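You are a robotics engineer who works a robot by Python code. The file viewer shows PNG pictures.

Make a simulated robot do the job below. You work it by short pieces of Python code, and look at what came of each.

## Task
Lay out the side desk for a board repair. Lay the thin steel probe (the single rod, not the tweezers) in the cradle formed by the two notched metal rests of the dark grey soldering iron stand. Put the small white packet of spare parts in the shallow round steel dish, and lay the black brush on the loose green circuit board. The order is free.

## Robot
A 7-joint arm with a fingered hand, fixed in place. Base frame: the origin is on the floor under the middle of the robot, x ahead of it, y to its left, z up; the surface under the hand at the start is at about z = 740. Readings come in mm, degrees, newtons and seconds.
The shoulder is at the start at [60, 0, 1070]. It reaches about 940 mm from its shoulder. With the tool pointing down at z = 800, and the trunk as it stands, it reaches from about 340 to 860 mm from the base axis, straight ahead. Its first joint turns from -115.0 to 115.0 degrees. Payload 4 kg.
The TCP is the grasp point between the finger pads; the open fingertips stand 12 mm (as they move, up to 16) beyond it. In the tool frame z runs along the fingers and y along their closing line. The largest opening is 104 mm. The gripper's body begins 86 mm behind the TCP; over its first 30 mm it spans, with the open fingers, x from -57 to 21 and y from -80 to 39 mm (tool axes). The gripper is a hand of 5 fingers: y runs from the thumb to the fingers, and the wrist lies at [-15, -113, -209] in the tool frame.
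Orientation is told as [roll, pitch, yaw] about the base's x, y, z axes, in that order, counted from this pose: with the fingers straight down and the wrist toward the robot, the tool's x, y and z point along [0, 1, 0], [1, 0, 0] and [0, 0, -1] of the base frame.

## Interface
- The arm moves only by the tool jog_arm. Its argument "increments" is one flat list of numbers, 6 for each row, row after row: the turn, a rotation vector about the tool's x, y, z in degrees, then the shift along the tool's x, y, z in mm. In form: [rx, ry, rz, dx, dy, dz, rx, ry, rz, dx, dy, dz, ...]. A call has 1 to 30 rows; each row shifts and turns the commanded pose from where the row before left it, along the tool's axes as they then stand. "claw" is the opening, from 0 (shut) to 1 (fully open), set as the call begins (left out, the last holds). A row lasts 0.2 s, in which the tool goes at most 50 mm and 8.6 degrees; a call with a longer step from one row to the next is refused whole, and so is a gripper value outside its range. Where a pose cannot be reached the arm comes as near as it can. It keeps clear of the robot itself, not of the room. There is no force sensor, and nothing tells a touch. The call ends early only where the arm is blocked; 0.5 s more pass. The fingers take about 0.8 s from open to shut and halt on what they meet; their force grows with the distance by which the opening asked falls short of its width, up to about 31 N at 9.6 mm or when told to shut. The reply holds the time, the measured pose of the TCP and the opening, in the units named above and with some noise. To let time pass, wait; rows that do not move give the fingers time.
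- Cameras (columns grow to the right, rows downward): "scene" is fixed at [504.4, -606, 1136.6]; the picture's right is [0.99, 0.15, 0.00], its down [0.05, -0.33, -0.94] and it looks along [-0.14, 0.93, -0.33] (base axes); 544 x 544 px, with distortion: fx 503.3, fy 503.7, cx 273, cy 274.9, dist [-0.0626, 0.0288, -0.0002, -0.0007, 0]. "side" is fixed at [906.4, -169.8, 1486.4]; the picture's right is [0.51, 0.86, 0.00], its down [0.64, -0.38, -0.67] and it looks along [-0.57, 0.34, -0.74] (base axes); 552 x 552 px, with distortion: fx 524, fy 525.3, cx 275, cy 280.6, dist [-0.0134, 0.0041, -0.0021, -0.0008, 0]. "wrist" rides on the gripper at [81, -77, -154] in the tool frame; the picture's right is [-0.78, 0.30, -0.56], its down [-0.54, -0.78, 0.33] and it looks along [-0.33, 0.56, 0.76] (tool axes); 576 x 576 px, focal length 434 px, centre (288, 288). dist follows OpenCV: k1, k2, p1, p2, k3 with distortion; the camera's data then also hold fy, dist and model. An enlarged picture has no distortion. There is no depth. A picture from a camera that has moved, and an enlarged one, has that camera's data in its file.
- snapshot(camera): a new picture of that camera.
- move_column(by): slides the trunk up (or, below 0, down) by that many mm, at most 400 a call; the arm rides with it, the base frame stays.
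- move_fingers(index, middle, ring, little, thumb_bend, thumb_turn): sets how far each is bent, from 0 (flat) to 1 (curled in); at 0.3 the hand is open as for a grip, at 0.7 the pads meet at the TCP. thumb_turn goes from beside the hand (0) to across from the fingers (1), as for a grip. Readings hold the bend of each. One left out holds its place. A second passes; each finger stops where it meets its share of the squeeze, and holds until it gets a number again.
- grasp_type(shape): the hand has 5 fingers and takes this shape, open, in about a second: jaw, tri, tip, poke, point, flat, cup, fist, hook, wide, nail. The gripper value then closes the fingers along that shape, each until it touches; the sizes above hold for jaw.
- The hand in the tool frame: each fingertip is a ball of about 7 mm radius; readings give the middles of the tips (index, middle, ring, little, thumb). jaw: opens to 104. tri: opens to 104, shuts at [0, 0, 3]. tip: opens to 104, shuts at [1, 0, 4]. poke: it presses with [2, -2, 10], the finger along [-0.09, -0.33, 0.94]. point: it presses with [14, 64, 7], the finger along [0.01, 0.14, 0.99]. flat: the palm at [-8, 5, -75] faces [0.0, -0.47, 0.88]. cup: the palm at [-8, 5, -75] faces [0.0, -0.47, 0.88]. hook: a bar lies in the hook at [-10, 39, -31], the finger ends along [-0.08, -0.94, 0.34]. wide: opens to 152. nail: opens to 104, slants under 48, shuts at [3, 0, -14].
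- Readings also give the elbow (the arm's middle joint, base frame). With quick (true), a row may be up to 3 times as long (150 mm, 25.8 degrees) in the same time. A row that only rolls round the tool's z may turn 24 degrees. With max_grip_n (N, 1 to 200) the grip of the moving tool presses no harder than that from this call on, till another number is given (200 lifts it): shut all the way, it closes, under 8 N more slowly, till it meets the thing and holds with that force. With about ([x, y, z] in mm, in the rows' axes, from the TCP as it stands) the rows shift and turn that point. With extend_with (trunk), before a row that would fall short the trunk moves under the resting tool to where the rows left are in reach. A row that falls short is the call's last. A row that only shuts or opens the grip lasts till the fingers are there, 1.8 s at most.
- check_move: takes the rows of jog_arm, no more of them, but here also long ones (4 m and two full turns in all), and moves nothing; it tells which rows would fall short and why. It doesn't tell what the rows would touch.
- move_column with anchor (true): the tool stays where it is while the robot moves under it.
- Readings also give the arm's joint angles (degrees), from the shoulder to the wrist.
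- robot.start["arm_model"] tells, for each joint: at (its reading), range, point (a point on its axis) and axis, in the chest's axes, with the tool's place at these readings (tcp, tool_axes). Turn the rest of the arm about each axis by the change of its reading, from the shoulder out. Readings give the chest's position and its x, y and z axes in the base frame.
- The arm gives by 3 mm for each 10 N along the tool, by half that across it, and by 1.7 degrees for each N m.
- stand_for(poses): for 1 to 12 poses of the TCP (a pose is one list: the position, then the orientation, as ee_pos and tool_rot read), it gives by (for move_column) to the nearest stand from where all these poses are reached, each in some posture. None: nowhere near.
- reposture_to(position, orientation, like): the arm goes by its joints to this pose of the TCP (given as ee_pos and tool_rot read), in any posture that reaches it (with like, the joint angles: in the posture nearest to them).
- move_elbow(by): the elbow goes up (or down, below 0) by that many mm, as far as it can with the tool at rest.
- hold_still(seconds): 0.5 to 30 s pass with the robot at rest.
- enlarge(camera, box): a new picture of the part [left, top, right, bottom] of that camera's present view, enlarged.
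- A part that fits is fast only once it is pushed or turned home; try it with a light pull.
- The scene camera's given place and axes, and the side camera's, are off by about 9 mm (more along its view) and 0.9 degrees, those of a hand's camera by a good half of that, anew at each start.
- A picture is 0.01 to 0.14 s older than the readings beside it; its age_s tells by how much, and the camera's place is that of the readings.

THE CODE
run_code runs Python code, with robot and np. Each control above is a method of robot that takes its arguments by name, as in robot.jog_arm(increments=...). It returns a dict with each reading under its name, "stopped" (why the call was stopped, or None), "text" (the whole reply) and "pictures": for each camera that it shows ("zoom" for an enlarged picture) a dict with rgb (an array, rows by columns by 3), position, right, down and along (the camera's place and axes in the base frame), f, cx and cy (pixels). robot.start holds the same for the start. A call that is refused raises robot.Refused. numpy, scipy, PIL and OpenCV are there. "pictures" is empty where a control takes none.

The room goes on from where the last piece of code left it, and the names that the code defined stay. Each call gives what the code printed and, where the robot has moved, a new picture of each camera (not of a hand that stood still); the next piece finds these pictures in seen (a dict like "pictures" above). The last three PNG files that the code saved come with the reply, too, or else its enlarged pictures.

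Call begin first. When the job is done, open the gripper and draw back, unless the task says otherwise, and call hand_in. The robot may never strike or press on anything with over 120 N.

Request:
begin()

```text
The code runs in /workdir/runs/start0.
time_s: 0.0
ee_pos: [222.4, 421.1, 985.2]
tool_rot: [-0.2, 0.0, 0.0]
opening: 103.4
shape: jaw
bend: [0.3, 0.3, 0.3, 0.3, 0.3, 0.97]
fingertips: [[5.9, 57.8, 3.6], [-11.2, 58.8, 3.6], [-27.8, 58.8, 1.1], [-43.0, 56.7, -19.6], [-0.1, -59.4, 2.3]]
joint angles: [-88.0, 20.3, -5.9, 105.2, -42.4, 57.3, 107.1]
elbow: [62.0, 121.8, 1398.4]
trunk travel left (down, up): [-650.0, 340.0]
chest position: [1.1, 1.1, 1070.2]
chest axes: [[1.0, 0.0004, -0.0002], [-0.0004, 1.0, -0.0019], [0.0002, 0.0019, 1.0]]
at 0 s; pictures: scene, wrist, side
```

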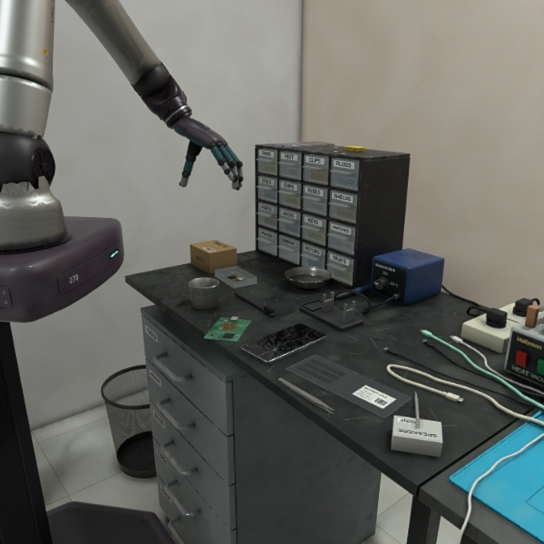

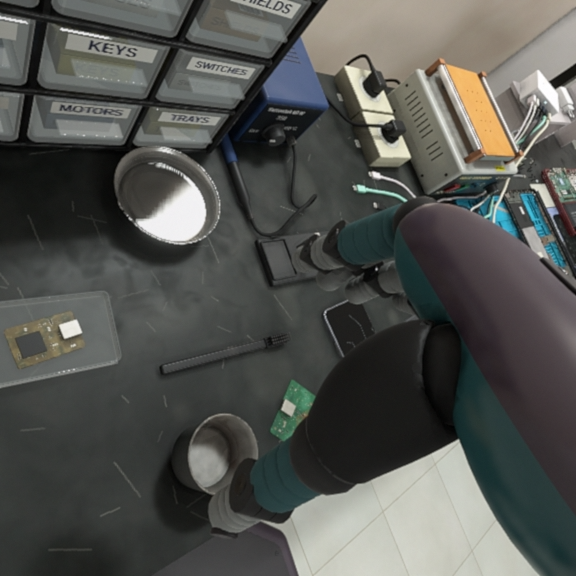

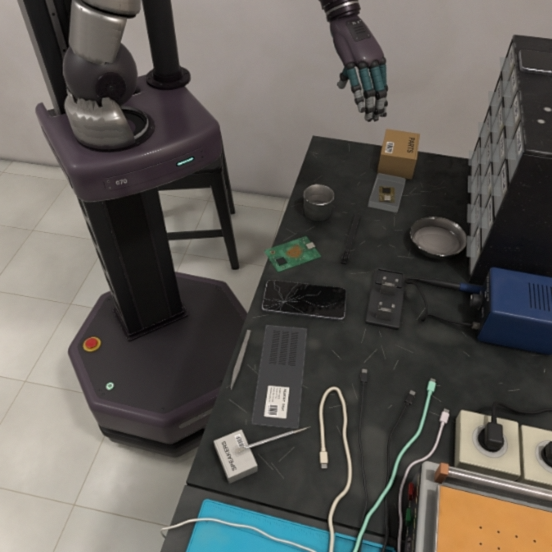

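```python
import numpy as np, cv2
from PIL import Image
print(robot.start.keys())
for k,v in robot.start.items():
    if k!='pictures': print(k, v)
for c,p in robot.start['pictures'].items():
    print(c,{k:v for k,v in p.items() if k!='rgb'})
r=robot.enlarge(camera='side',box=[190,380,330,520])
r=robot.enlarge(camera='scene',box=[360,370,470,480])
r=robot.enlarge(camera='side',box=[330,230,450,350])
```

```text
dict_keys(['stopped', 'text', 'time_s', 'ee_pos', 'tool_rot', 'opening', 'shape', 'bend', 'fingertips', 'joint angles', 'elbow', 'trunk travel left (down, up)', 'chest position', 'chest axes', 'pictures', 'arm_model'])
stopped None
text time_s: 0.0
ee_pos: [222.4, 421.1, 985.2]
tool_rot: [-0.2, 0.0, 0.0]
opening: 103.4
shape: jaw
bend: [0.3, 0.3, 0.3, 0.3, 0.3, 0.97]
fingertips: [[5.9, 57.8, 3.6], [-11.2, 58.8, 3.6], [-27.8, 58.8, 1.1], [-43.0, 56.7, -19.6], [-0.1, -59.4, 2.3]]
joint angles: [-88.0, 20.3, -5.9, 105.2, -42.4, 57.3, 107.1]
elbow: [62.0, 121.8, 1398.4]
trunk travel left (down, up): [-650.0, 340.0]
chest position: [1.1, 1.1, 1070.2]
chest axes: [[1.0, 0.0004, -0.0002], [-0.0004, 1.0, -0.0019], [0.0002, 0.0019, 1.0]]
time_s 0.0
ee_pos [222.4, 421.1, 985.2]
tool_rot [-0.2, 0.0, 0.0]
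opening 103.4
shape jaw
bend [0.3, 0.3, 0.3, 0.3, 0.3, 0.97]
fingertips [[5.9, 57.8, 3.6], [-11.2, 58.8, 3.6], [-27.8, 58.8, 1.1], [-43.0, 56.7, -19.6], [-0.1, -59.4, 2.3]]
joint angles [-88.0, 20.3, -5.9, 105.2, -42.4, 57.3, 107.1]
elbow [62.0, 121.8, 1398.4]
trunk travel left (down, up) [-650.0, 340.0]
chest position [1.1, 1.1, 1070.2]
chest axes [[1.0, 0.0004, -0.0002], [-0.0004, 1.0, -0.0019], [0.0002, 0.0019, 1.0]]
arm_model {'at': [-88.03, 20.28, -5.93, 105.25, -42.41, 57.3, 107.08], 'range': [[-112.0, 112.0], [-18.0, 155.0], [-147.0, 147.0], [2.0, 152.0], [-164.0, 164.0], [-115.0, 115.0], [-172.0, 172.0]], 'point': [[59.8, -1.8, -99.9], [59.8, -2.0, 0.1], [61.0, 34.2, 98.7], [63.9, 118.6, 328.6], [78.2, 208.9, 263.9], [108.5, 400.8, 126.4], [150.7, 400.9, 70.5]], 'axis': [[0.0002, 0.0019, -1.0], [-0.9994, 0.0343, -0.0001], [0.0117, 0.3447, 0.9386], [-0.9907, 0.1311, -0.0358], [0.1275, 0.8061, -0.5778], [-0.7632, -0.2924, -0.5763], [0.602, 0.0026, -0.7985]], 'slides': [False, False, False, False, False, False, False], 'tcp': [222.0, 416.4, -82.8], 'tool_axes': [[-0.0005, 1.0, 0.0029], [1.0, 0.0005, 0.0002], [0.0002, 0.0029, -1.0]]}
scene {'position': array([ 504.4, -606. , 1136.6]), 'right': array([0.9889, 0.1486, 0.    ]), 'down': array([ 0.0495, -0.3294, -0.9429]), 'along': array([-0.1401,  0.9324, -0.3331]), 'f': 503.3, 'cx': 273.0, 'cy': 274.9, 'fy': 503.7, 'dist': array([-0.0626,  0.0288, -0.0002, -0.0007,  0.    ]), 'model': 'radial', 'age_s': 0.128}
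wrist {'position': array([ 146.3,  502.3, 1140.3]), 'right': array([ 0.2965, -0.7752,  0.5579]), 'down': array([-0.7757, -0.5362, -0.3327]), 'along': array([ 0.557 , -0.3342, -0.7602]), 'f': 433.8, 'cx': 288.0, 'cy': 288.0, 'age_s': 0.128}
side {'position': array([ 906.4, -169.8, 1486.4]), 'right': array([0.5108, 0.8597, 0.    ]), 'down': array([ 0.6393, -0.3798, -0.6686]), 'along': array([-0.5748,  0.3415, -0.7436]), 'f': 524.0, 'cx': 275.0, 'cy': 280.6, 'fy': 525.3, 'dist': array([-0.0134,  0.0041, -0.0021, -0.0008,  0.    ]), 'model': 'radial', 'age_s': 0.11}
at 0 s; pictures: 002_zoom.png, 003_zoom.png, 004_zoom.png
```

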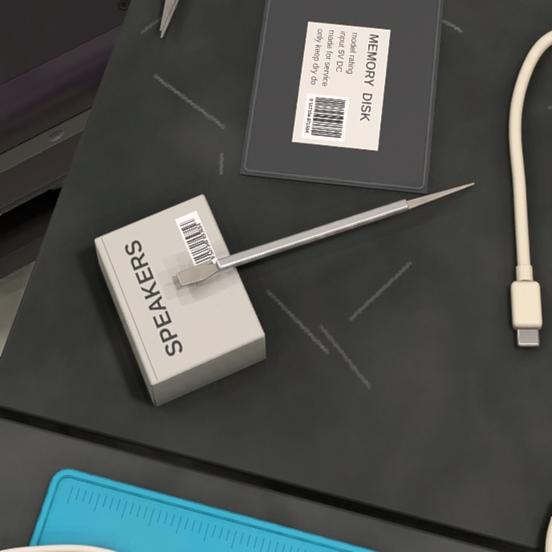

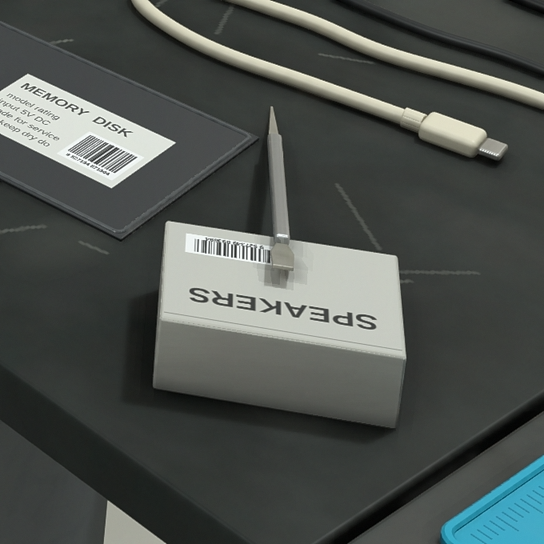

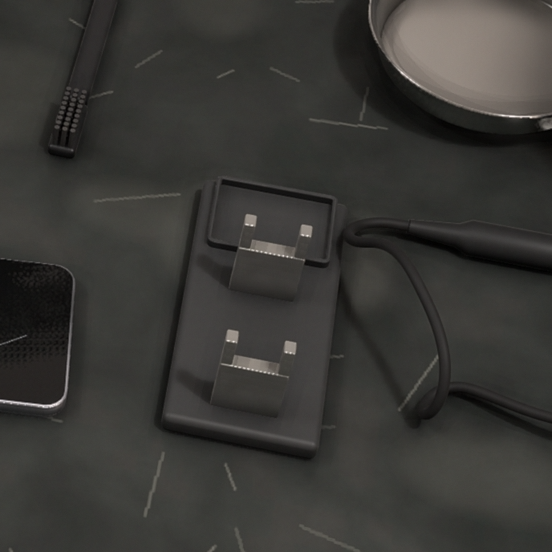

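```python
Z={}
Z['a']=robot.enlarge(camera='scene',box=[280,250,390,360])['pictures']['zoom']
Z['b']=robot.enlarge(camera='scene',box=[180,250,290,360])['pictures']['zoom']
Z['c']=robot.enlarge(camera='side',box=[255,175,375,295])['pictures']['zoom']
print({k:v for k,v in Z['a'].items() if k!='rgb'})
```

```text
{'position': array([ 504.4, -606. , 1136.6]), 'right': array([0.9889, 0.1486, 0.    ]), 'down': array([ 0.0495, -0.3294, -0.9429]), 'along': array([-0.1401,  0.9324, -0.3331]), 'f': 2474.8, 'cx': -34.5, 'cy': 122.9, 'age_s': 0.128}
at 0 s; pictures: 005_zoom.png, 006_zoom.png, 007_zoom.png
```

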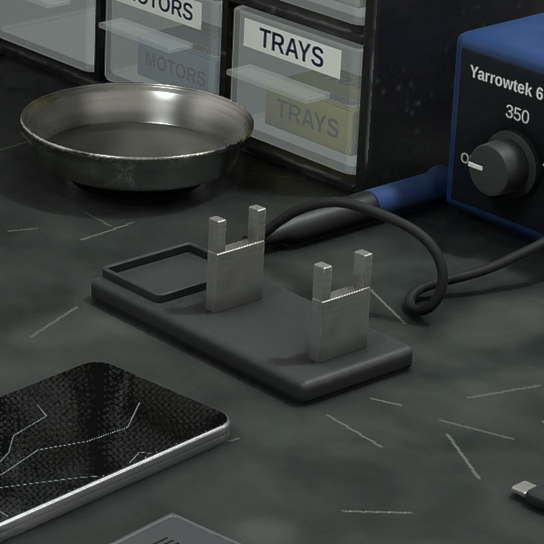

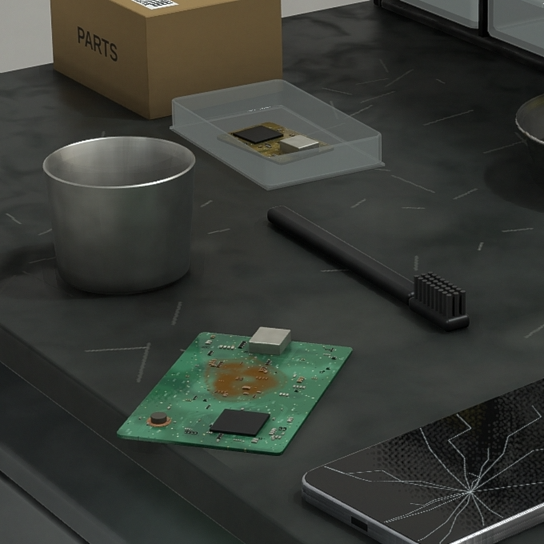

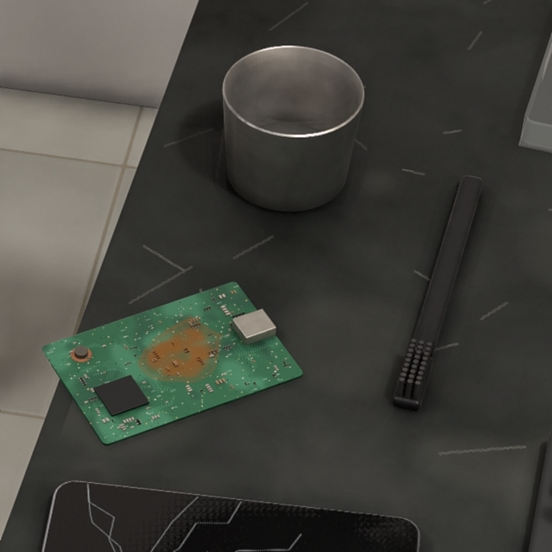

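```python
from scipy.spatial.transform import Rotation as Rot
np.set_printoptions(precision=1,suppress=True,linewidth=150)
def ray(p,u,v):
    fy=p.get('fy',p['f'])
    if 'dist' in p:
        K=np.array([[p['f'],0,p['cx']],[0,fy,p['cy']],[0,0,1.]])
        x,y=cv2.undistortPoints(np.array([[[u,v]]],float),K,np.array(p['dist'],float))[0,0]
    else:
        x=(u-p['cx'])/p['f'];y=(v-p['cy'])/fy
    d=np.array(p['right'])*x+np.array(p['down'])*y+np.array(p['along'])
    return np.array(p['position'],float),d/np.linalg.norm(d)
def onz(p,u,v,z):
    o,d=ray(p,u,v);return o+d*(z-o[2])/d[2]
def tri(*obs):
    A=np.zeros((3,3));b=np.zeros(3);rs=[]
    for p,u,v in obs:
        o,d=ray(p,u,v);M=np.eye(3)-np.outer(d,d);A+=M;b+=M@o;rs.append((o,M))
    X=np.linalg.solve(A,b)
    return X,np.array([np.linalg.norm(M@(X-o)) for o,M in rs])
def proj(p,X):
    X=np.array(X,float)-np.array(p['position'])
    x=X@p['right']/(X@p['along']);y=X@p['down']/(X@p['along'])
    if 'dist' in p:
        k1,k2,p1,p2,k3=p['dist'];r2=x*x+y*y;s=1+k1*r2+k2*r2*r2+k3*r2**3
        x,y=x*s+2*p1*x*y+p2*(r2+2*x*x),y*s+p1*(r2+2*y*y)+2*p2*x*y
    return np.array([p['cx']+p['f']*x,p['cy']+p.get('fy',p['f'])*y])
def zoom(cam,box):
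    return robot.enlarge(camera=cam,box=[int(b) for b in box])['pictures']['zoom']
Z['d']=zoom('side',[190,380,330,520]);Z['e']=zoom('scene',[360,370,470,480]);Z['f']=zoom('side',[330,230,450,350])
pts={'probe tip':[('d',474,183),('e',271,105)],
'probe butt':[('d',175,280),('e',284,269)],
'probe neck':[('d',407,204),('e',274,135)],
'box FL':[('d',95,239),('e',160,319)],
'box FR':[('d',151,386),('e',406,358)],
'box BL':[('d',203,194),('e',166,222)],
'box BR':[('d',265,335),('e',397,256)],
'box FRb':[('d',157,405),('e',397,428)],
'post1a':[('f',250,218),('a',217,218)],
'post1b':[('f',306,230),('a',257,208)],
'post2a':[('f',232,335),('a',323,265)],
'post2b':[('f',290,346),('a',363,253)],
'notch1':[('f',272,248),('a',237,244)],
'notch2':[('f',256,364),('a',343,291)],
'board1':[('c',43,348),('b',117,434)],
'board2':[('c',105,444),('b',282,453)],
'board3':[('c',302,374),('b',352,347)],
'board4':[('c',236,282),('b',201,332)],
'brush end':[('c',471,179),('b',274,211)],
'brush head':[('c',406,402),('b',458,320)],
'conn':[('c',254,323),('b',271,334)],
'chip':[('c',121,394),('b',240,420)],
}
for k,o in pts.items():
    X,e=tri(*[(Z[a],u,v) for a,u,v in o]);print(k,X,e)
```

```text
probe tip [615.4  67.9 725.4] [5.3 5.3]
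probe butt [601.9 -57.4 754. ] [5. 5.]
probe neck [612.3  38.1 733.4] [5.1 5.1]
box FL [569.8 -74.9 748.2] [5. 5.]
box FR [629.4 -82.1 748.1] [4.2 4.2]
box BL [574.5 -31.1 747.4] [5.2 5.2]
box BR [634.2 -37.6 747.1] [4.7 4.7]
box FRb [629.2 -81.2 726.7] [4.9 4.9]
post1a [460.6 330.  772.7] [8.2 8.2]
post1b [476.2 345.9 771.6] [8. 8.]
post2a [503.9 286.3 772.4] [7.6 7.6]
post2b [519.2 302.3 771.7] [7.6 7.6]
notch1 [468.9 337.2 758.8] [8. 8.]
notch2 [512.2 294.1 758.7] [7.6 7.6]
board1 [248.6 198.3 726.4] [8.8 8.8]
board2 [312.6 191.7 726.6] [8.7 8.7]
board3 [320.1 288.2 725.8] [8.7 8.7]
board4 [255.8 295.8 725.1] [9.1 9.1]
brush end [256.1 428.5 727.2] [9.9 9.9]
brush head [358.9 316.1 727.9] [8.7 8.7]
conn [287.8 284.2 731.5] [9.1 9.1]
chip [292.2 212.2 728.5] [8.7 8.7]
at 0 s; pictures: 008_zoom.png, 009_zoom.png, 010_zoom.png
```

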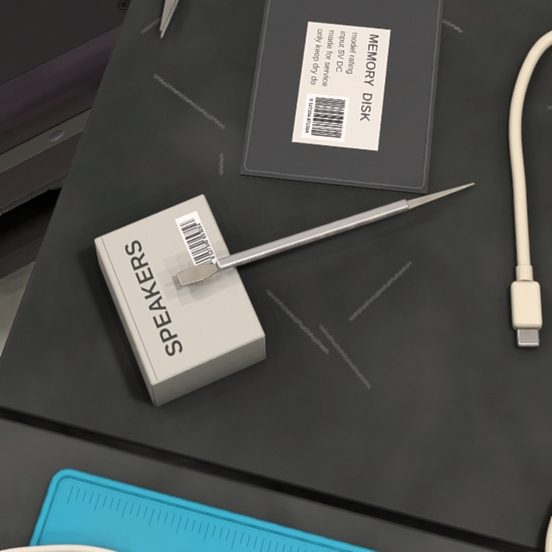

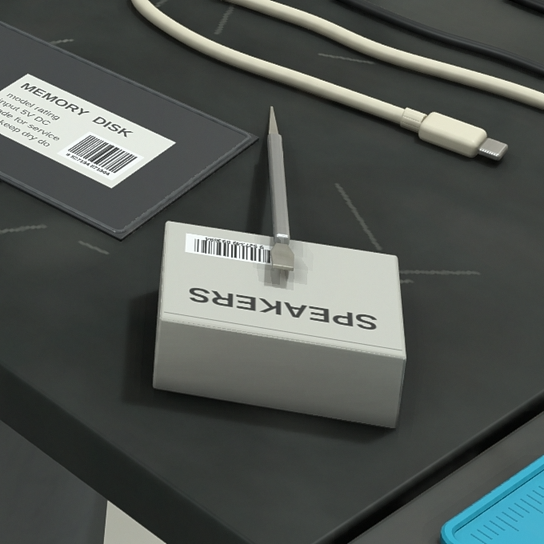

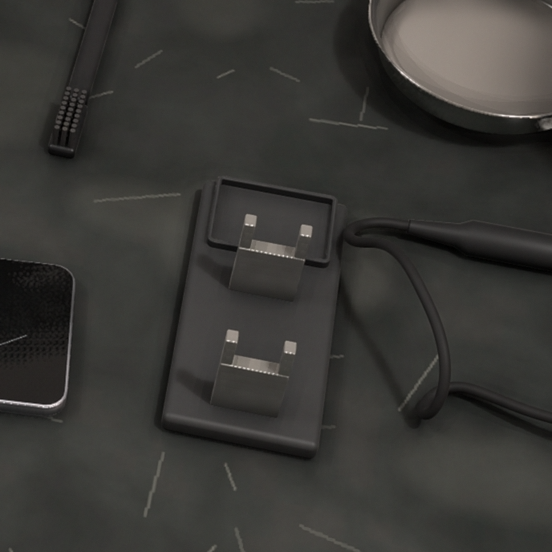

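```python
S0=robot.start['pictures']
for n,uv in dict(cabFL=(257,251),cabFR=(354,287),stationFL=(372,292),stationFR=(405,305),stationBR=(441,292),partsbox=(209,272),dish=(307,283),cup=(204,305)).items():
    print(n,onz(S0['scene'],*uv,725))
print('cab top',tri((S0['scene'],255,145),(S0['side'],514,36)))
R0=np.array([[0,1,0],[1,0,0],[0,0,-1.]]).T
def Rof(rpy): return Rot.from_euler('xyz',rpy,degrees=True).as_matrix()@R0
def rpyof(R): return Rot.from_matrix(R@R0.T).as_euler('xyz',degrees=True)
last=robot.start
CMD=[np.array(last['ee_pos'],float),Rof(last['tool_rot'])]
def rows_to(p0,Ra,p1,Rb,step=40,astep=7):
    rv=Rot.from_matrix(Ra.T@Rb).as_rotvec()
    n=int(max(1,np.ceil(np.linalg.norm(p1-p0)/step),np.ceil(np.degrees(np.linalg.norm(rv))/astep)))
    rows=[];R=Ra.copy()
    for i in range(n):
        d=R.T@((p1-p0)/n)
        rows.append(list(np.degrees(rv/n))+list(d))
        R=R@Rot.from_rotvec(rv/n).as_matrix()
    return rows
def show(r):
    print('t',r['time_s'],'pos',r['ee_pos'],'rot',r['tool_rot'],'open',r['opening'],'stopped',r['stopped'],'q',r['joint angles'],'elbow',r['elbow'])
def cur():
    return np.array(last['ee_pos'],float),Rof(last['tool_rot'])
def chk(p,rpy):
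    p0,Ra=cur()
    rows=rows_to(p0,Ra,np.array(p,float),Rof(rpy),step=80,astep=15)
    return robot.check_move(increments=[float(x) for r in rows for x in r])['text']
print(chk([400,200,960],[0,0,0]))
print(chk([560,0,900],[0,0,0]))
print(robot.stand_for(poses=[[605,0,740,0,0,0],[490,315,770,0,0,45],[310,370,735,0,0,45],[285,240,740,0,0,0],[400,450,760,0,0,0]])['text'])
```

```text
cabFL [256.2 740.5 725. ]
cabFR [528.2 491.2 725. ]
stationFL [568.3 465.2 725. ]
stationFR [634.9 399.2 725. ]
stationBR [723.2 488.  725. ]
partsbox [170.  543.9 725. ]
dish [418.8 501.6 725. ]
cup [216.1 336.9 725. ]
cab top (array([ 237.3,  795.1, 1021.8]), array([10.5, 10.5]))
every row is in reach
fingertips at the last pose, as now bent (base frame): [[458.0, 204.0, 957.0], [459.0, 187.0, 956.0], [459.0, 170.0, 960.0], [457.0, 155.0, 979.0], [341.0, 198.0, 958.0]]
every row is in reach
fingertips at the last pose, as now bent (base frame): [[618.0, 5.0, 896.0], [619.0, -12.0, 895.0], [619.0, -29.0, 899.0], [617.0, -44.0, 918.0], [501.0, -1.0, 897.0]]
by: 0.0
at 0 s; pictures: scene, wrist, side
```

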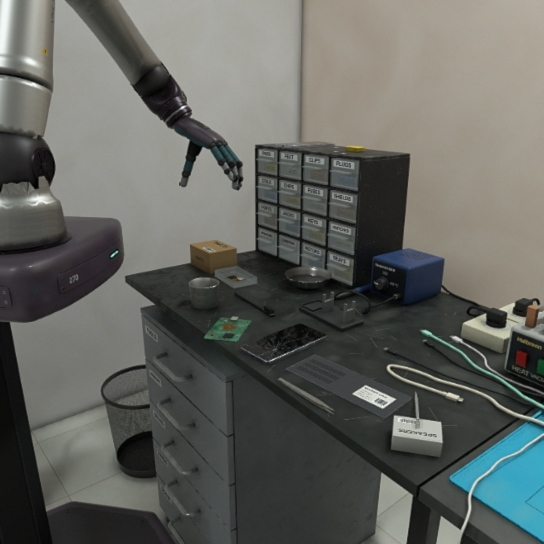

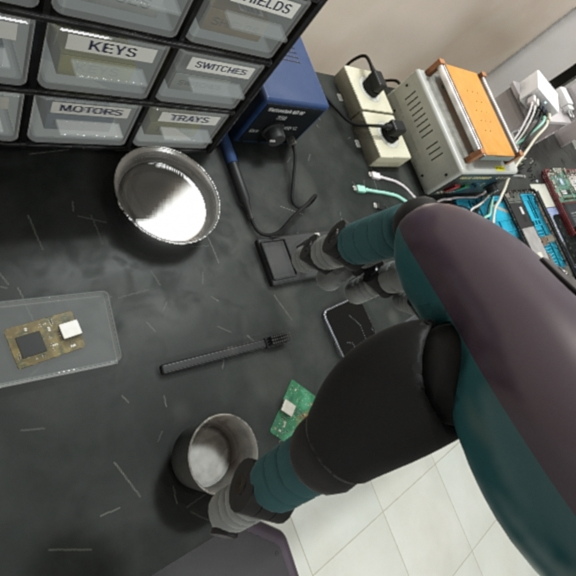

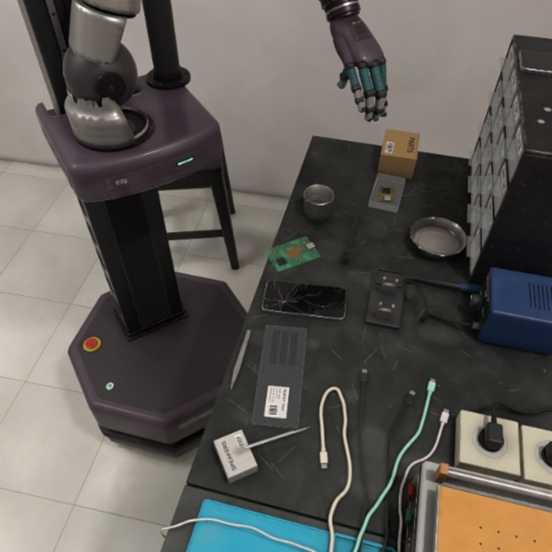

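```python
import pickle
VIEWS=[]
def rec(r,name=None):
    global last
    last=r
    if r.get('pictures') and 'wrist' in r['pictures']:
        VIEWS.append(dict(name=name,pic=r['pictures']['wrist'],pos=np.array(r['ee_pos']),rot=np.array(r['tool_rot']),tips=np.array(r['fingertips']),all=r['pictures']))
    return r
def jog(rows,**kw):
    global last
    out=None
    for i in range(0,len(rows),30):
        out=robot.jog_arm(increments=[float(x) for r in rows[i:i+30] for x in r],**kw)
        last=out
        if out['stopped']: print('STOPPED',out['stopped']);break
    return out
def goto(p,rpy,step=35,astep=6,quiet=False,**kw):
    p0,Ra=cur()
    R1=Rof(rpy) if np.ndim(rpy)==1 else rpy
    r=jog(rows_to(p0,Ra,np.array(p,float),R1,step,astep),**kw)
    if not quiet: show(r)
    return r
def shift(d,step=20,quiet=False,**kw):
    p0,Ra=cur()
    r=jog(rows_to(p0,Ra,p0+np.array(d,float),Ra,step),**kw)
    if not quiet: show(r)
    return r
def snap(name=None):
    r=robot.snapshot(camera='wrist');rec(r,name);return VIEWS[-1]
def save(img,name,scale=1):
    im=Image.fromarray(np.ascontiguousarray(img).astype(np.uint8))
    if scale!=1: im=im.resize((int(im.width*scale),int(im.height*scale)),Image.LANCZOS)
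    im.save(name+'.png')
rec(robot.start,'start')
goto([300,330,900],[0,0,0]); v=snap('v1'); save(v['pic']['rgb'],'v1')
print(last.keys(), {k:x for k,x in v['pic'].items() if k!='rgb'})
goto([420,200,900],[0,0,0]); v=snap('v2'); save(v['pic']['rgb'],'v2')
```

```text
t 2.2 pos [300.1, 328.8, 898.0] rot [-0.2, 0.0, 0.0] open 103.4 stopped None q [-80.8, 23.2, -14.8, 122.0, -57.2, 34.1, 116.1] elbow [80.4, 135.2, 1393.5]
Traceback (most recent call last):
  File "code5", line 36, in <module>
    goto([300,330,900],[0,0,0]); v=snap('v1'); save(v['pic']['rgb'],'v1')
                                   ~~~~^^^^^^
  File "code5", line 30, in snap
    r=robot.snapshot(camera='wrist');rec(r,name);return VIEWS[-1]
                                     ~~~^^^^^^^^
  File "code5", line 8, in rec
    VIEWS.append(dict(name=name,pic=r['pictures']['wrist'],pos=np.array(r['ee_pos']),rot=np.array(r['tool_rot']),tips=np.array(r['fingertips']),all=r['pictures']))
                                                                        ~^^^^^^^^^^
KeyError: 'ee_pos'
at 2 s; pictures: scene, wrist, side
```

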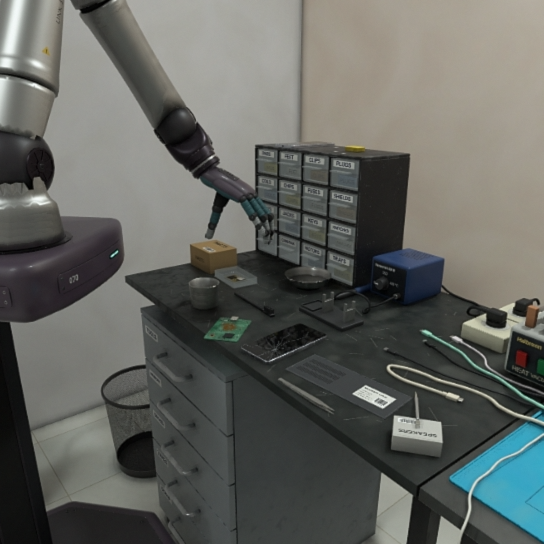

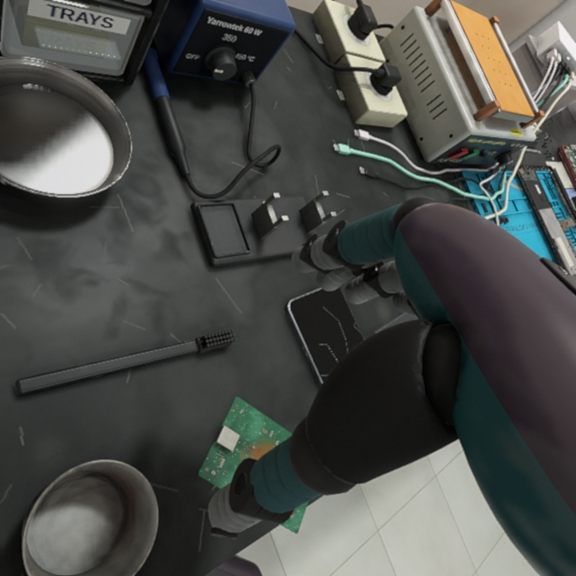

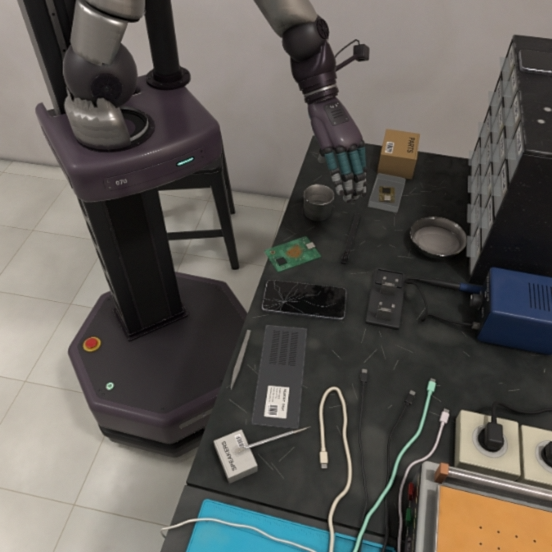

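```python
print(last.keys(), last['text'])
last=robot.hold_still(seconds=0.5); show(last)
def snap(name=None,cams=()):
    global last
    last=robot.hold_still(seconds=0.5)
    r=robot.snapshot(camera='wrist')
    d=dict(name=name,pic=r['pictures']['wrist'],pos=np.array(last['ee_pos']),rot=np.array(last['tool_rot']),tips=np.array(last['fingertips']))
    VIEWS.append(d);return d
v=snap('v1'); print({k:x for k,x in v['pic'].items() if k!='rgb'},v['pos'],v['rot'])
goto([330,250,880],[0,0,20]); v=snap('v2'); save(v['pic']['rgb'],'v2')
goto([440,200,880],[0,0,20]); v=snap('v3'); save(v['pic']['rgb'],'v3')
goto([520,20,880],[0,0,0]); v=snap('v4'); save(v['pic']['rgb'],'v4')
```

```text
dict_keys(['stopped', 'text', 'taken', 'pictures']) taken
t 2.8 pos [299.9, 328.5, 898.4] rot [-0.2, 0.0, 0.1] open 103.4 stopped None q [-80.8, 23.1, -14.8, 122.0, -57.2, 34.1, 116.0] elbow [84.0, 136.1, 1391.0]
{'position': array([ 224.6,  410.3, 1053.6]), 'right': array([ 0.3, -0.8,  0.6]), 'down': array([-0.8, -0.5, -0.3]), 'along': array([ 0.6, -0.3, -0.8]), 'f': 433.8, 'cx': 288.0, 'cy': 288.0, 'age_s': 0.123} [300.1 329.  898.9] [-0.2  0.   0. ]
t 4.8 pos [330.4, 249.6, 880.7] rot [0.4, 0.0, 19.8] open 103.4 stopped None q [-69.9, 18.6, -22.3, 136.7, -121.4, 12.5, 149.8] elbow [98.3, 105.4, 1404.2]
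t 6.7 pos [440.7, 200.1, 878.2] rot [0.2, -0.2, 19.9] open 103.4 stopped None q [-24.3, 23.3, 3.7, 126.8, -141.0, 9.1, 146.9] elbow [186.8, 56.0, 1394.2]
t 8.9 pos [519.9, 20.6, 882.2] rot [0.0, 0.3, 0.6] open 103.6 stopped None q [6.2, 26.2, 7.9, 120.6, -138.7, 4.5, 137.1] elbow [216.4, -16.9, 1383.2]
at 9 s; pictures: scene, wrist, side, v2.png, v3.png, v4.png
```

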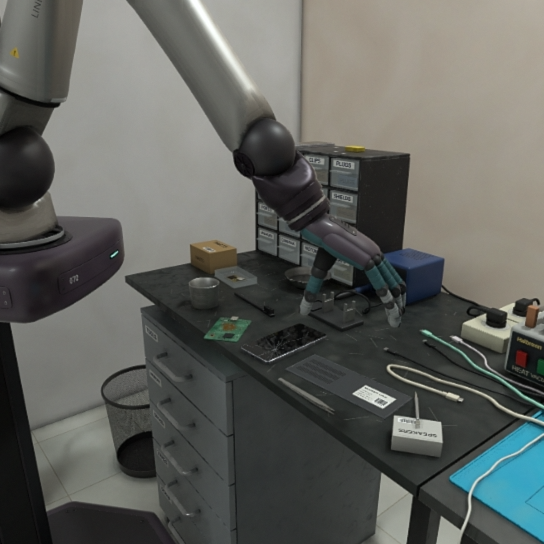

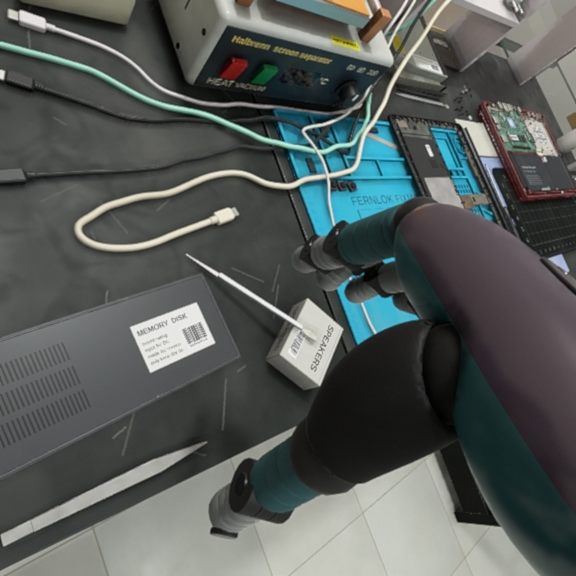

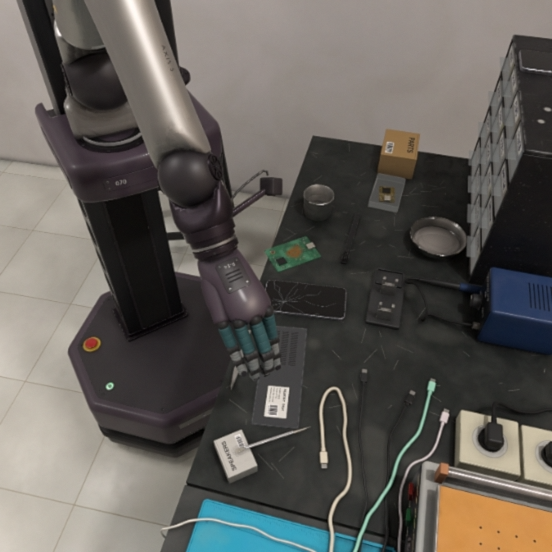

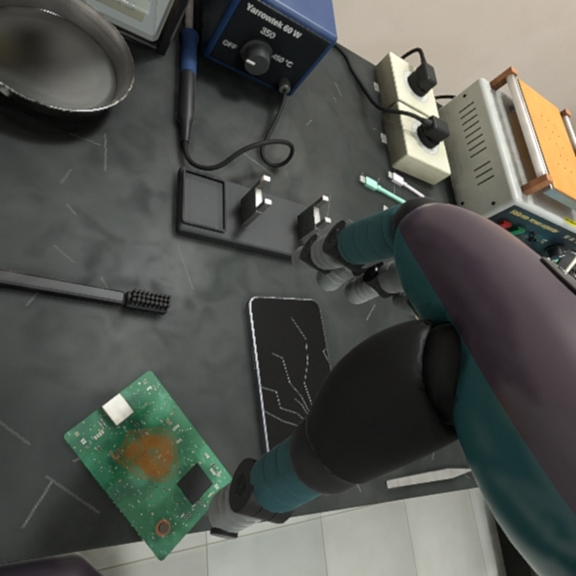

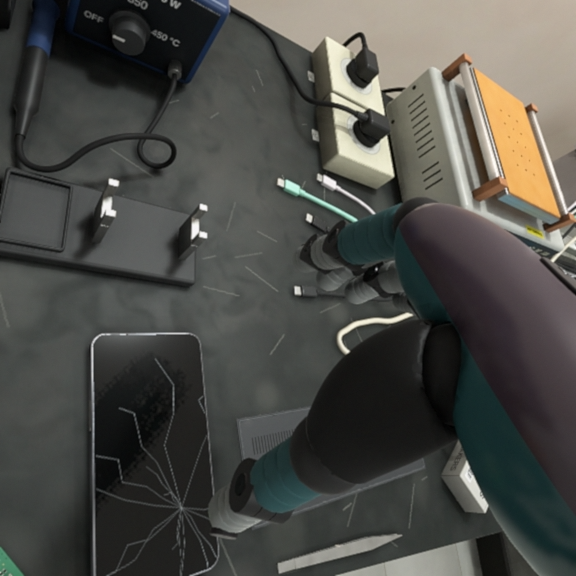

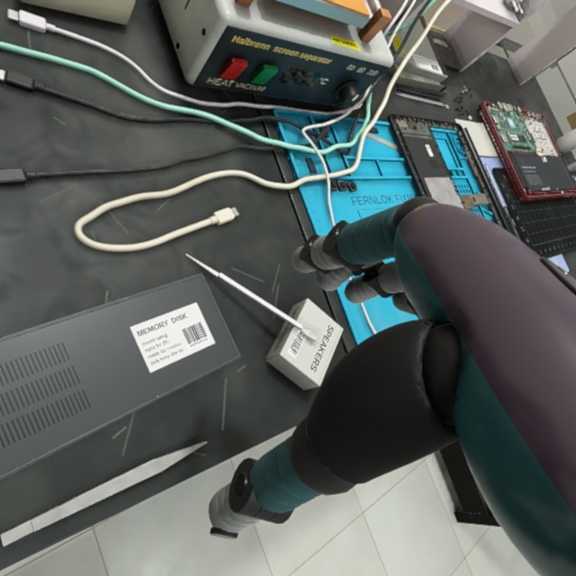

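```python
goto([590,-60,860],[0,0,0]); v=snap('v5'); save(v['pic']['rgb'],'v5')
goto([570,-50,860],[0,0,-35]); v=snap('v6'); save(v['pic']['rgb'],'v6')
goto([600,-30,870],[0,0,40]); v=snap('v7'); save(v['pic']['rgb'],'v7')
```

```text
t 10.7 pos [589.6, -61.1, 861.4] rot [0.0, 0.1, -0.4] open 103.6 stopped None q [19.1, 37.3, 11.0, 106.0, -142.4, -1.1, 130.5] elbow [262.1, -70.3, 1348.0]
t 13.7 pos [568.4, -49.7, 860.1] rot [0.0, -0.7, -34.6] open 103.6 stopped None q [-41.1, 49.6, -53.0, 109.6, -110.4, -12.6, 159.3] elbow [260.7, 174.6, 1293.4]
t 17.2 pos [601.4, -31.0, 870.1] rot [0.3, 0.3, 39.6] open 103.6 stopped None q [-7.4, 45.7, -29.9, 94.1, -101.6, -49.1, 71.9] elbow [307.1, 36.1, 1314.8]
at 18 s; pictures: scene, wrist, side, v5.png, v6.png, v7.png
```

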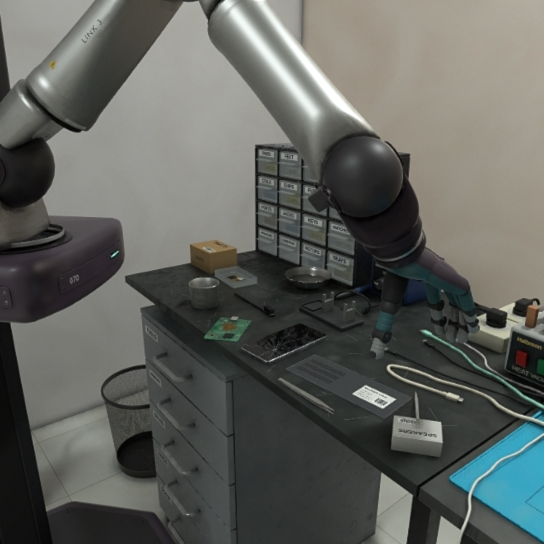

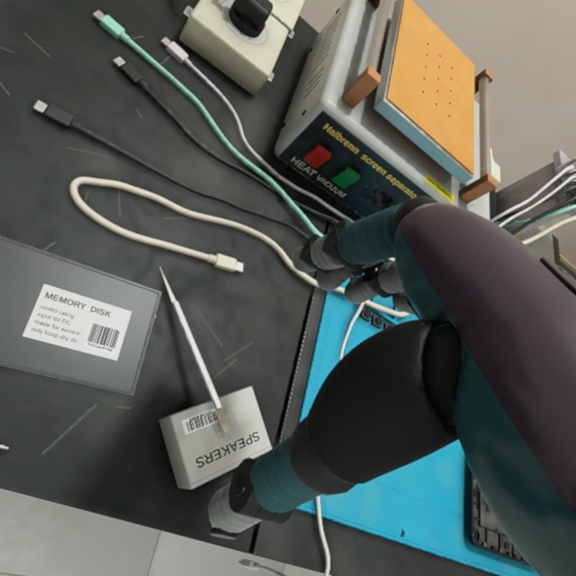

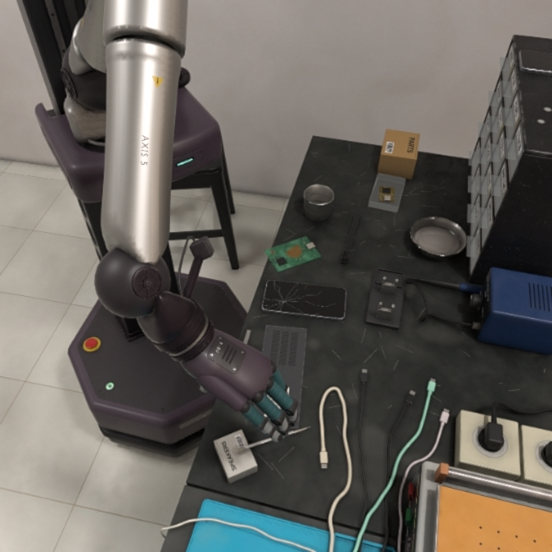

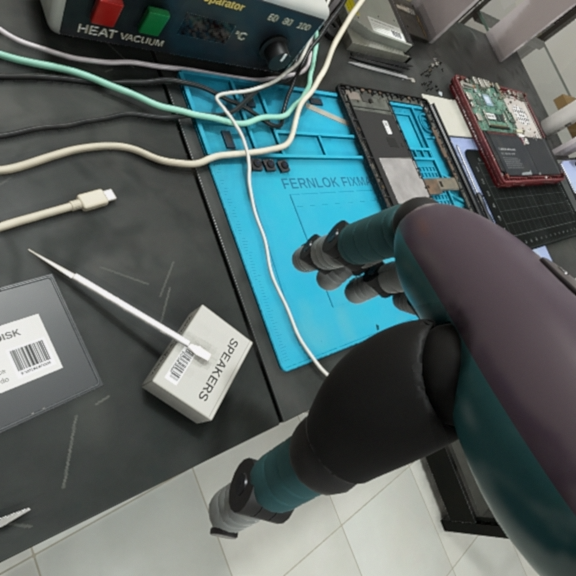

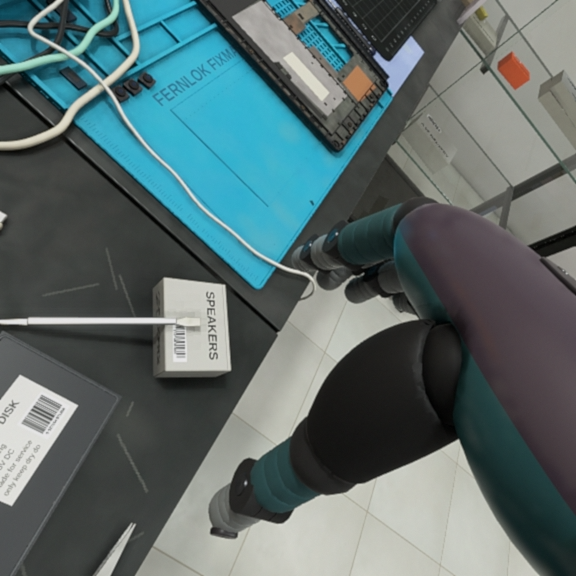

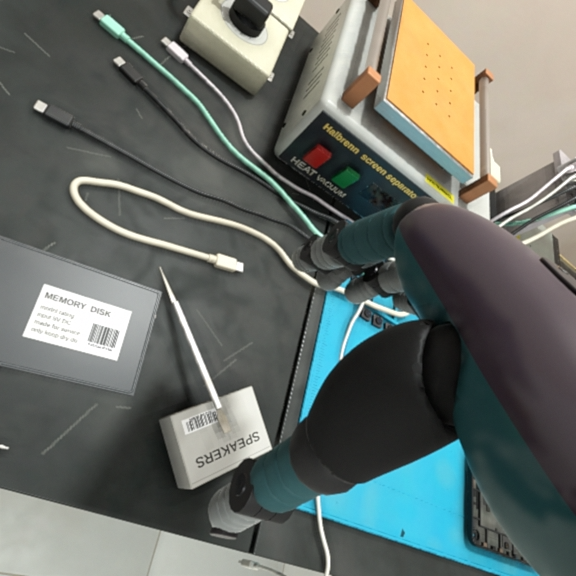

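```python
goto([580,-30,860],[-20,0,10]); v=snap('v8'); save(v['pic']['rgb'],'v8')
goto([570,-30,850],[0,20,0]); v=snap('v9'); save(v['pic']['rgb'],'v9')
goto([580,-10,820],[10,0,0]); v=snap('v10'); save(v['pic']['rgb'],'v10')
```

```text
t 19.5 pos [579.9, -28.6, 860.2] rot [-19.8, -0.1, 9.9] open 103.6 stopped None q [-32.4, 42.9, -39.5, 111.0, -54.6, -11.8, 51.5] elbow [262.2, 126.3, 1326.0]
t 21.9 pos [567.7, -31.0, 849.8] rot [0.2, 19.9, 0.4] open 103.6 stopped None q [29.6, 45.5, 33.4, 94.7, -39.6, 33.1, 22.9] elbow [277.0, -123.8, 1314.0]
t 23.8 pos [581.0, -9.9, 821.0] rot [9.7, 0.2, 0.1] open 103.6 stopped None q [21.3, 43.6, 16.0, 107.6, -42.5, -6.7, 33.9] elbow [283.9, -85.2, 1325.6]
at 24 s; pictures: scene, wrist, side, v8.png, v9.png, v10.png
```

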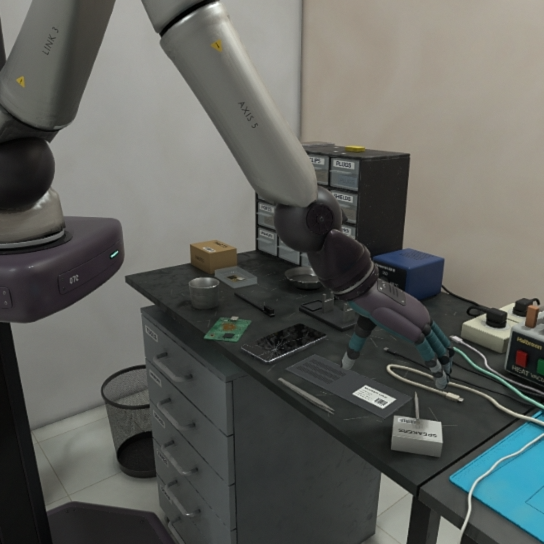

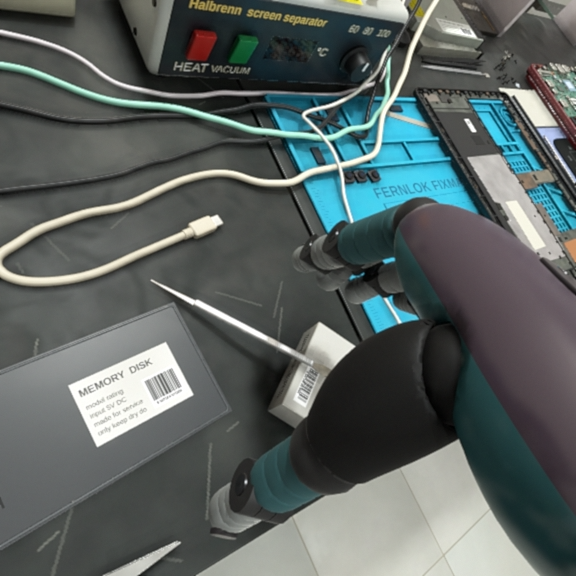

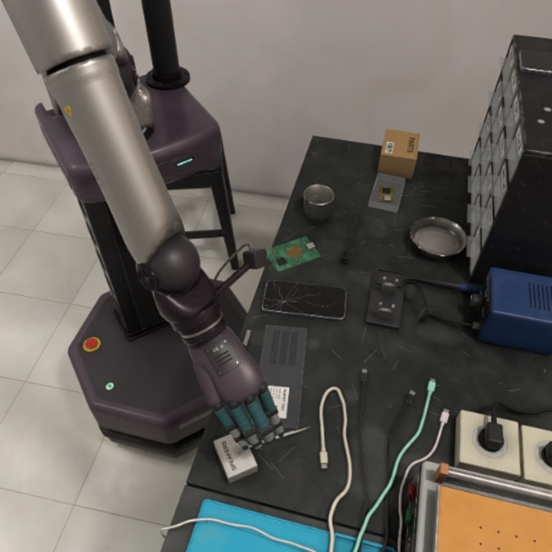

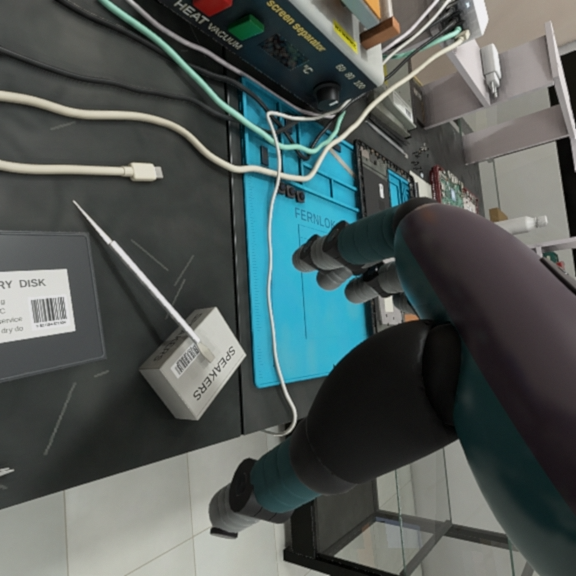

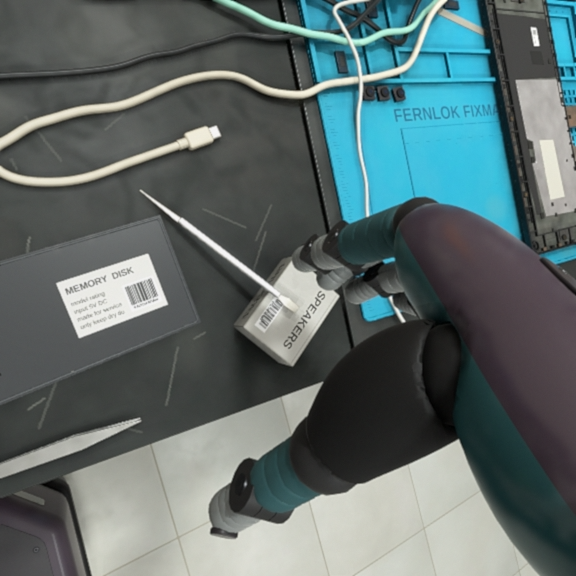

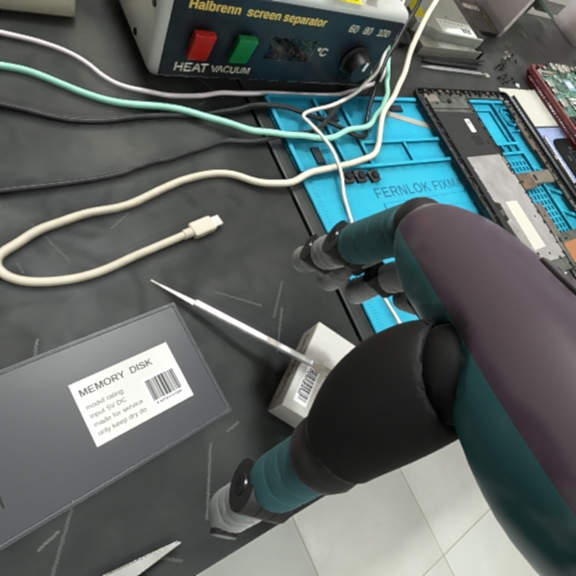

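```python
from scipy.optimize import least_squares
from scipy.sparse import lil_matrix
def camR(p): return np.array([p['right'],p['down'],p['along']],float).T
# nominal mount
for v in VIEWS:
    Rt=Rof(v['rot']); print(v['name'],Rt.T@(v['pic']['position']-v['pos']), np.round(Rot.from_matrix(Rt.T@camR(v['pic'])).as_rotvec()*180/np.pi,2).tolist())
mask=np.full((576,576),255,np.uint8)
cv2.fillPoly(mask,[np.array([[285,250],[330,215],[420,190],[500,215],[576,255],[576,576],[510,576],[450,450],[350,500],[290,530],[230,548],[200,530],[205,490],[245,450],[300,415],[330,360],[400,315],[340,305]])],0)
sift=cv2.SIFT_create(nfeatures=4000,contrastThreshold=0.02)
def feats(v):
    if 'kp' not in v:
        g=cv2.cvtColor(np.ascontiguousarray(v['pic']['rgb']).astype(np.uint8),cv2.COLOR_RGB2GRAY)
        g2=cv2.resize(g,None,fx=2,fy=2,interpolation=cv2.INTER_CUBIC)
        kp,de=sift.detectAndCompute(g2,cv2.resize(mask,None,fx=2,fy=2))
        v['kp']=(np.array([k.pt for k in kp])-0.25+0.5)/2-0.5; v['de']=de
    return v['kp'],v['de']
bf=cv2.BFMatcher()
M=[]
for i in range(len(VIEWS)):
    for j in range(i+1,len(VIEWS)):
        k1,d1=feats(VIEWS[i]);k2,d2=feats(VIEWS[j])
        ms=[m for m,n in bf.knnMatch(d1,d2,k=2) if m.distance<0.72*n.distance]
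        good=[]
        for m in ms:
            X,e=tri((VIEWS[i]['pic'],*k1[m.queryIdx]),(VIEWS[j]['pic'],*k2[m.trainIdx]))
            if e.max()<6 and 690<X[2]<950 and np.linalg.norm(X-VIEWS[i]['pic']['position'])<800: good.append((i,j,k1[m.queryIdx],k2[m.trainIdx],X))
        if len(good)>=8: M+=good; print(i,j,len(ms),len(good),end=' | ')
print(len(M))
```

```text
start [  80.7  -76.1 -155.4] [-38.42, 38.63, 143.61]
v1 [  80.8  -75.5 -155. ] [-38.49, 38.55, 143.57]
v2 [  82.3  -75.9 -154.1] [-38.56, 38.39, 143.66]
v3 [  81.9  -77.7 -154.7] [-38.72, 38.69, 143.59]
v4 [  79.8  -76.1 -154.8] [-38.64, 38.44, 143.75]
v5 [  81.2  -76.8 -153.7] [-38.54, 38.52, 143.62]
v6 [  81.6  -76.6 -154. ] [-38.59, 38.32, 143.79]
v7 [  81.5  -76.8 -155. ] [-38.5, 38.5, 143.53]
v8 [  79.2  -75.6 -154.3] [-38.59, 38.57, 143.55]
v9 [  82.   -75.1 -155.9] [-38.59, 38.32, 143.68]
v10 [  82.5  -77.1 -156.1] [-38.63, 38.4, 143.64]
0 1 315 91 | 0 2 87 29 | 0 3 56 10 | 1 2 220 167 | 1 3 89 51 | 2 3 172 122 | 3 4 53 15 | 3 7 44 8 | 4 5 513 304 | 4 6 174 129 | 4 7 124 97 | 4 8 424 302 | 4 9 207 174 | 4 10 456 367 | 5 6 362 314 | 5 7 202 165 | 5 8 400 310 | 5 9 323 287 | 5 10 661 592 | 6 7 124 90 | 6 8 225 168 | 6 9 390 363 | 6 10 305 242 | 7 8 231 169 | 7 9 181 152 | 7 10 208 183 | 8 9 199 177 | 8 10 422 361 | 9 10 318 276 | 5715
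at 24 s; pictures: none, as the robot has not moved
```

```python
def fit(M,views,verbose=True):
    n=len(views)
    I=np.array([m[0] for m in M]);J=np.array([m[1] for m in M])
    f=views[0]['pic']['f']
    U1=np.array([m[2] for m in M]);U2=np.array([m[3] for m in M])
    P0=np.array([v['pic']['position'] for v in views]);RC=np.array([camR(v['pic']) for v in views])
    def poses(x):
        dR=Rot.from_rotvec(np.radians(x[3:6])).as_matrix()
        pv=x[9:].reshape(n,6)
        Rv=Rot.from_rotvec(np.radians(pv[:,3:])).as_matrix()
        R=Rv@RC@dR
        P=P0+RC@x[:3]+pv[:,:3]
        return P,R
    def res(x):
        P,R=poses(x)
        ff=f+x[6];c=np.array([288+x[7],288+x[8]])
        a=np.c_[(U1-c)/ff,np.ones(len(U1))];b=np.c_[(U2-c)/ff,np.ones(len(U2))]
        d1=np.einsum('nij,nj->ni',R[I],a);d2=np.einsum('nij,nj->ni',R[J],b)
        t=P[J]-P[I]
        e=np.einsum('ni,ni->n',np.cross(t,d1),d2)
        l2=np.einsum('nji,nj->ni',R[J],np.cross(t,d1));l1=np.einsum('nji,nj->ni',R[I],np.cross(t,d2))
        s=e/np.sqrt((l1[:,:2]**2).sum(1)+(l2[:,:2]**2).sum(1))*ff
        s=s/0.3
        s=np.sign(s)*np.sqrt(np.log1p(s*s))*0.6
        pv=x[9:].reshape(n,6)
        return np.r_[s,x[:3]/4,x[3:6]/0.5,x[6]/0.3,(x[7:9]+0.5)/0.3,(pv[:,:3]/0.6).ravel(),(pv[:,3:]/0.1).ravel()]
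    o=least_squares(res,np.zeros(9+6*n))
    cov=np.linalg.inv(o.jac.T@o.jac)
    if verbose:
        print('mount',np.round(o.x[:9],2).tolist(),'sd',np.round(np.sqrt(np.diag(cov))[:9],2).tolist())
        print('median',np.median(abs(o.fun[:len(M)])))
        print(np.round(o.x[9:].reshape(n,6),2).tolist())
    return o.x,poses(o.x)
xm,(PP,RR)=fit(M,VIEWS)
```

```text
mount [0.51, 0.78, 0.82, -0.25, 0.37, -0.29, 0.06, -0.53, -0.45] sd [0.83, 0.72, 1.33, 0.09, 0.08, 0.1, 0.28, 0.26, 0.26]
median 0.2666097830587456
[[-0.3, -0.23, -0.11, -0.02, 0.09, -0.01], [0.4, 0.26, -0.08, 0.02, 0.01, -0.04], [-0.3, -0.31, -0.01, -0.03, -0.03, 0.03], [0.15, 0.18, 0.08, 0.01, -0.01, -0.04], [0.79, 0.73, -0.31, 0.07, 0.01, 0.01], [-0.31, -0.4, 0.35, -0.01, -0.04, 0.04], [0.65, -0.15, 0.75, -0.03, 0.04, 0.05], [0.49, 0.41, -0.57, 0.03, -0.02, -0.07], [-1.05, 0.41, 0.17, 0.05, 0.07, 0.03], [-0.72, -0.51, 0.69, -0.03, -0.02, -0.0], [0.22, -0.39, -0.96, -0.06, -0.02, -0.01]]
at 24 s; pictures: none, as the robot has not moved
```

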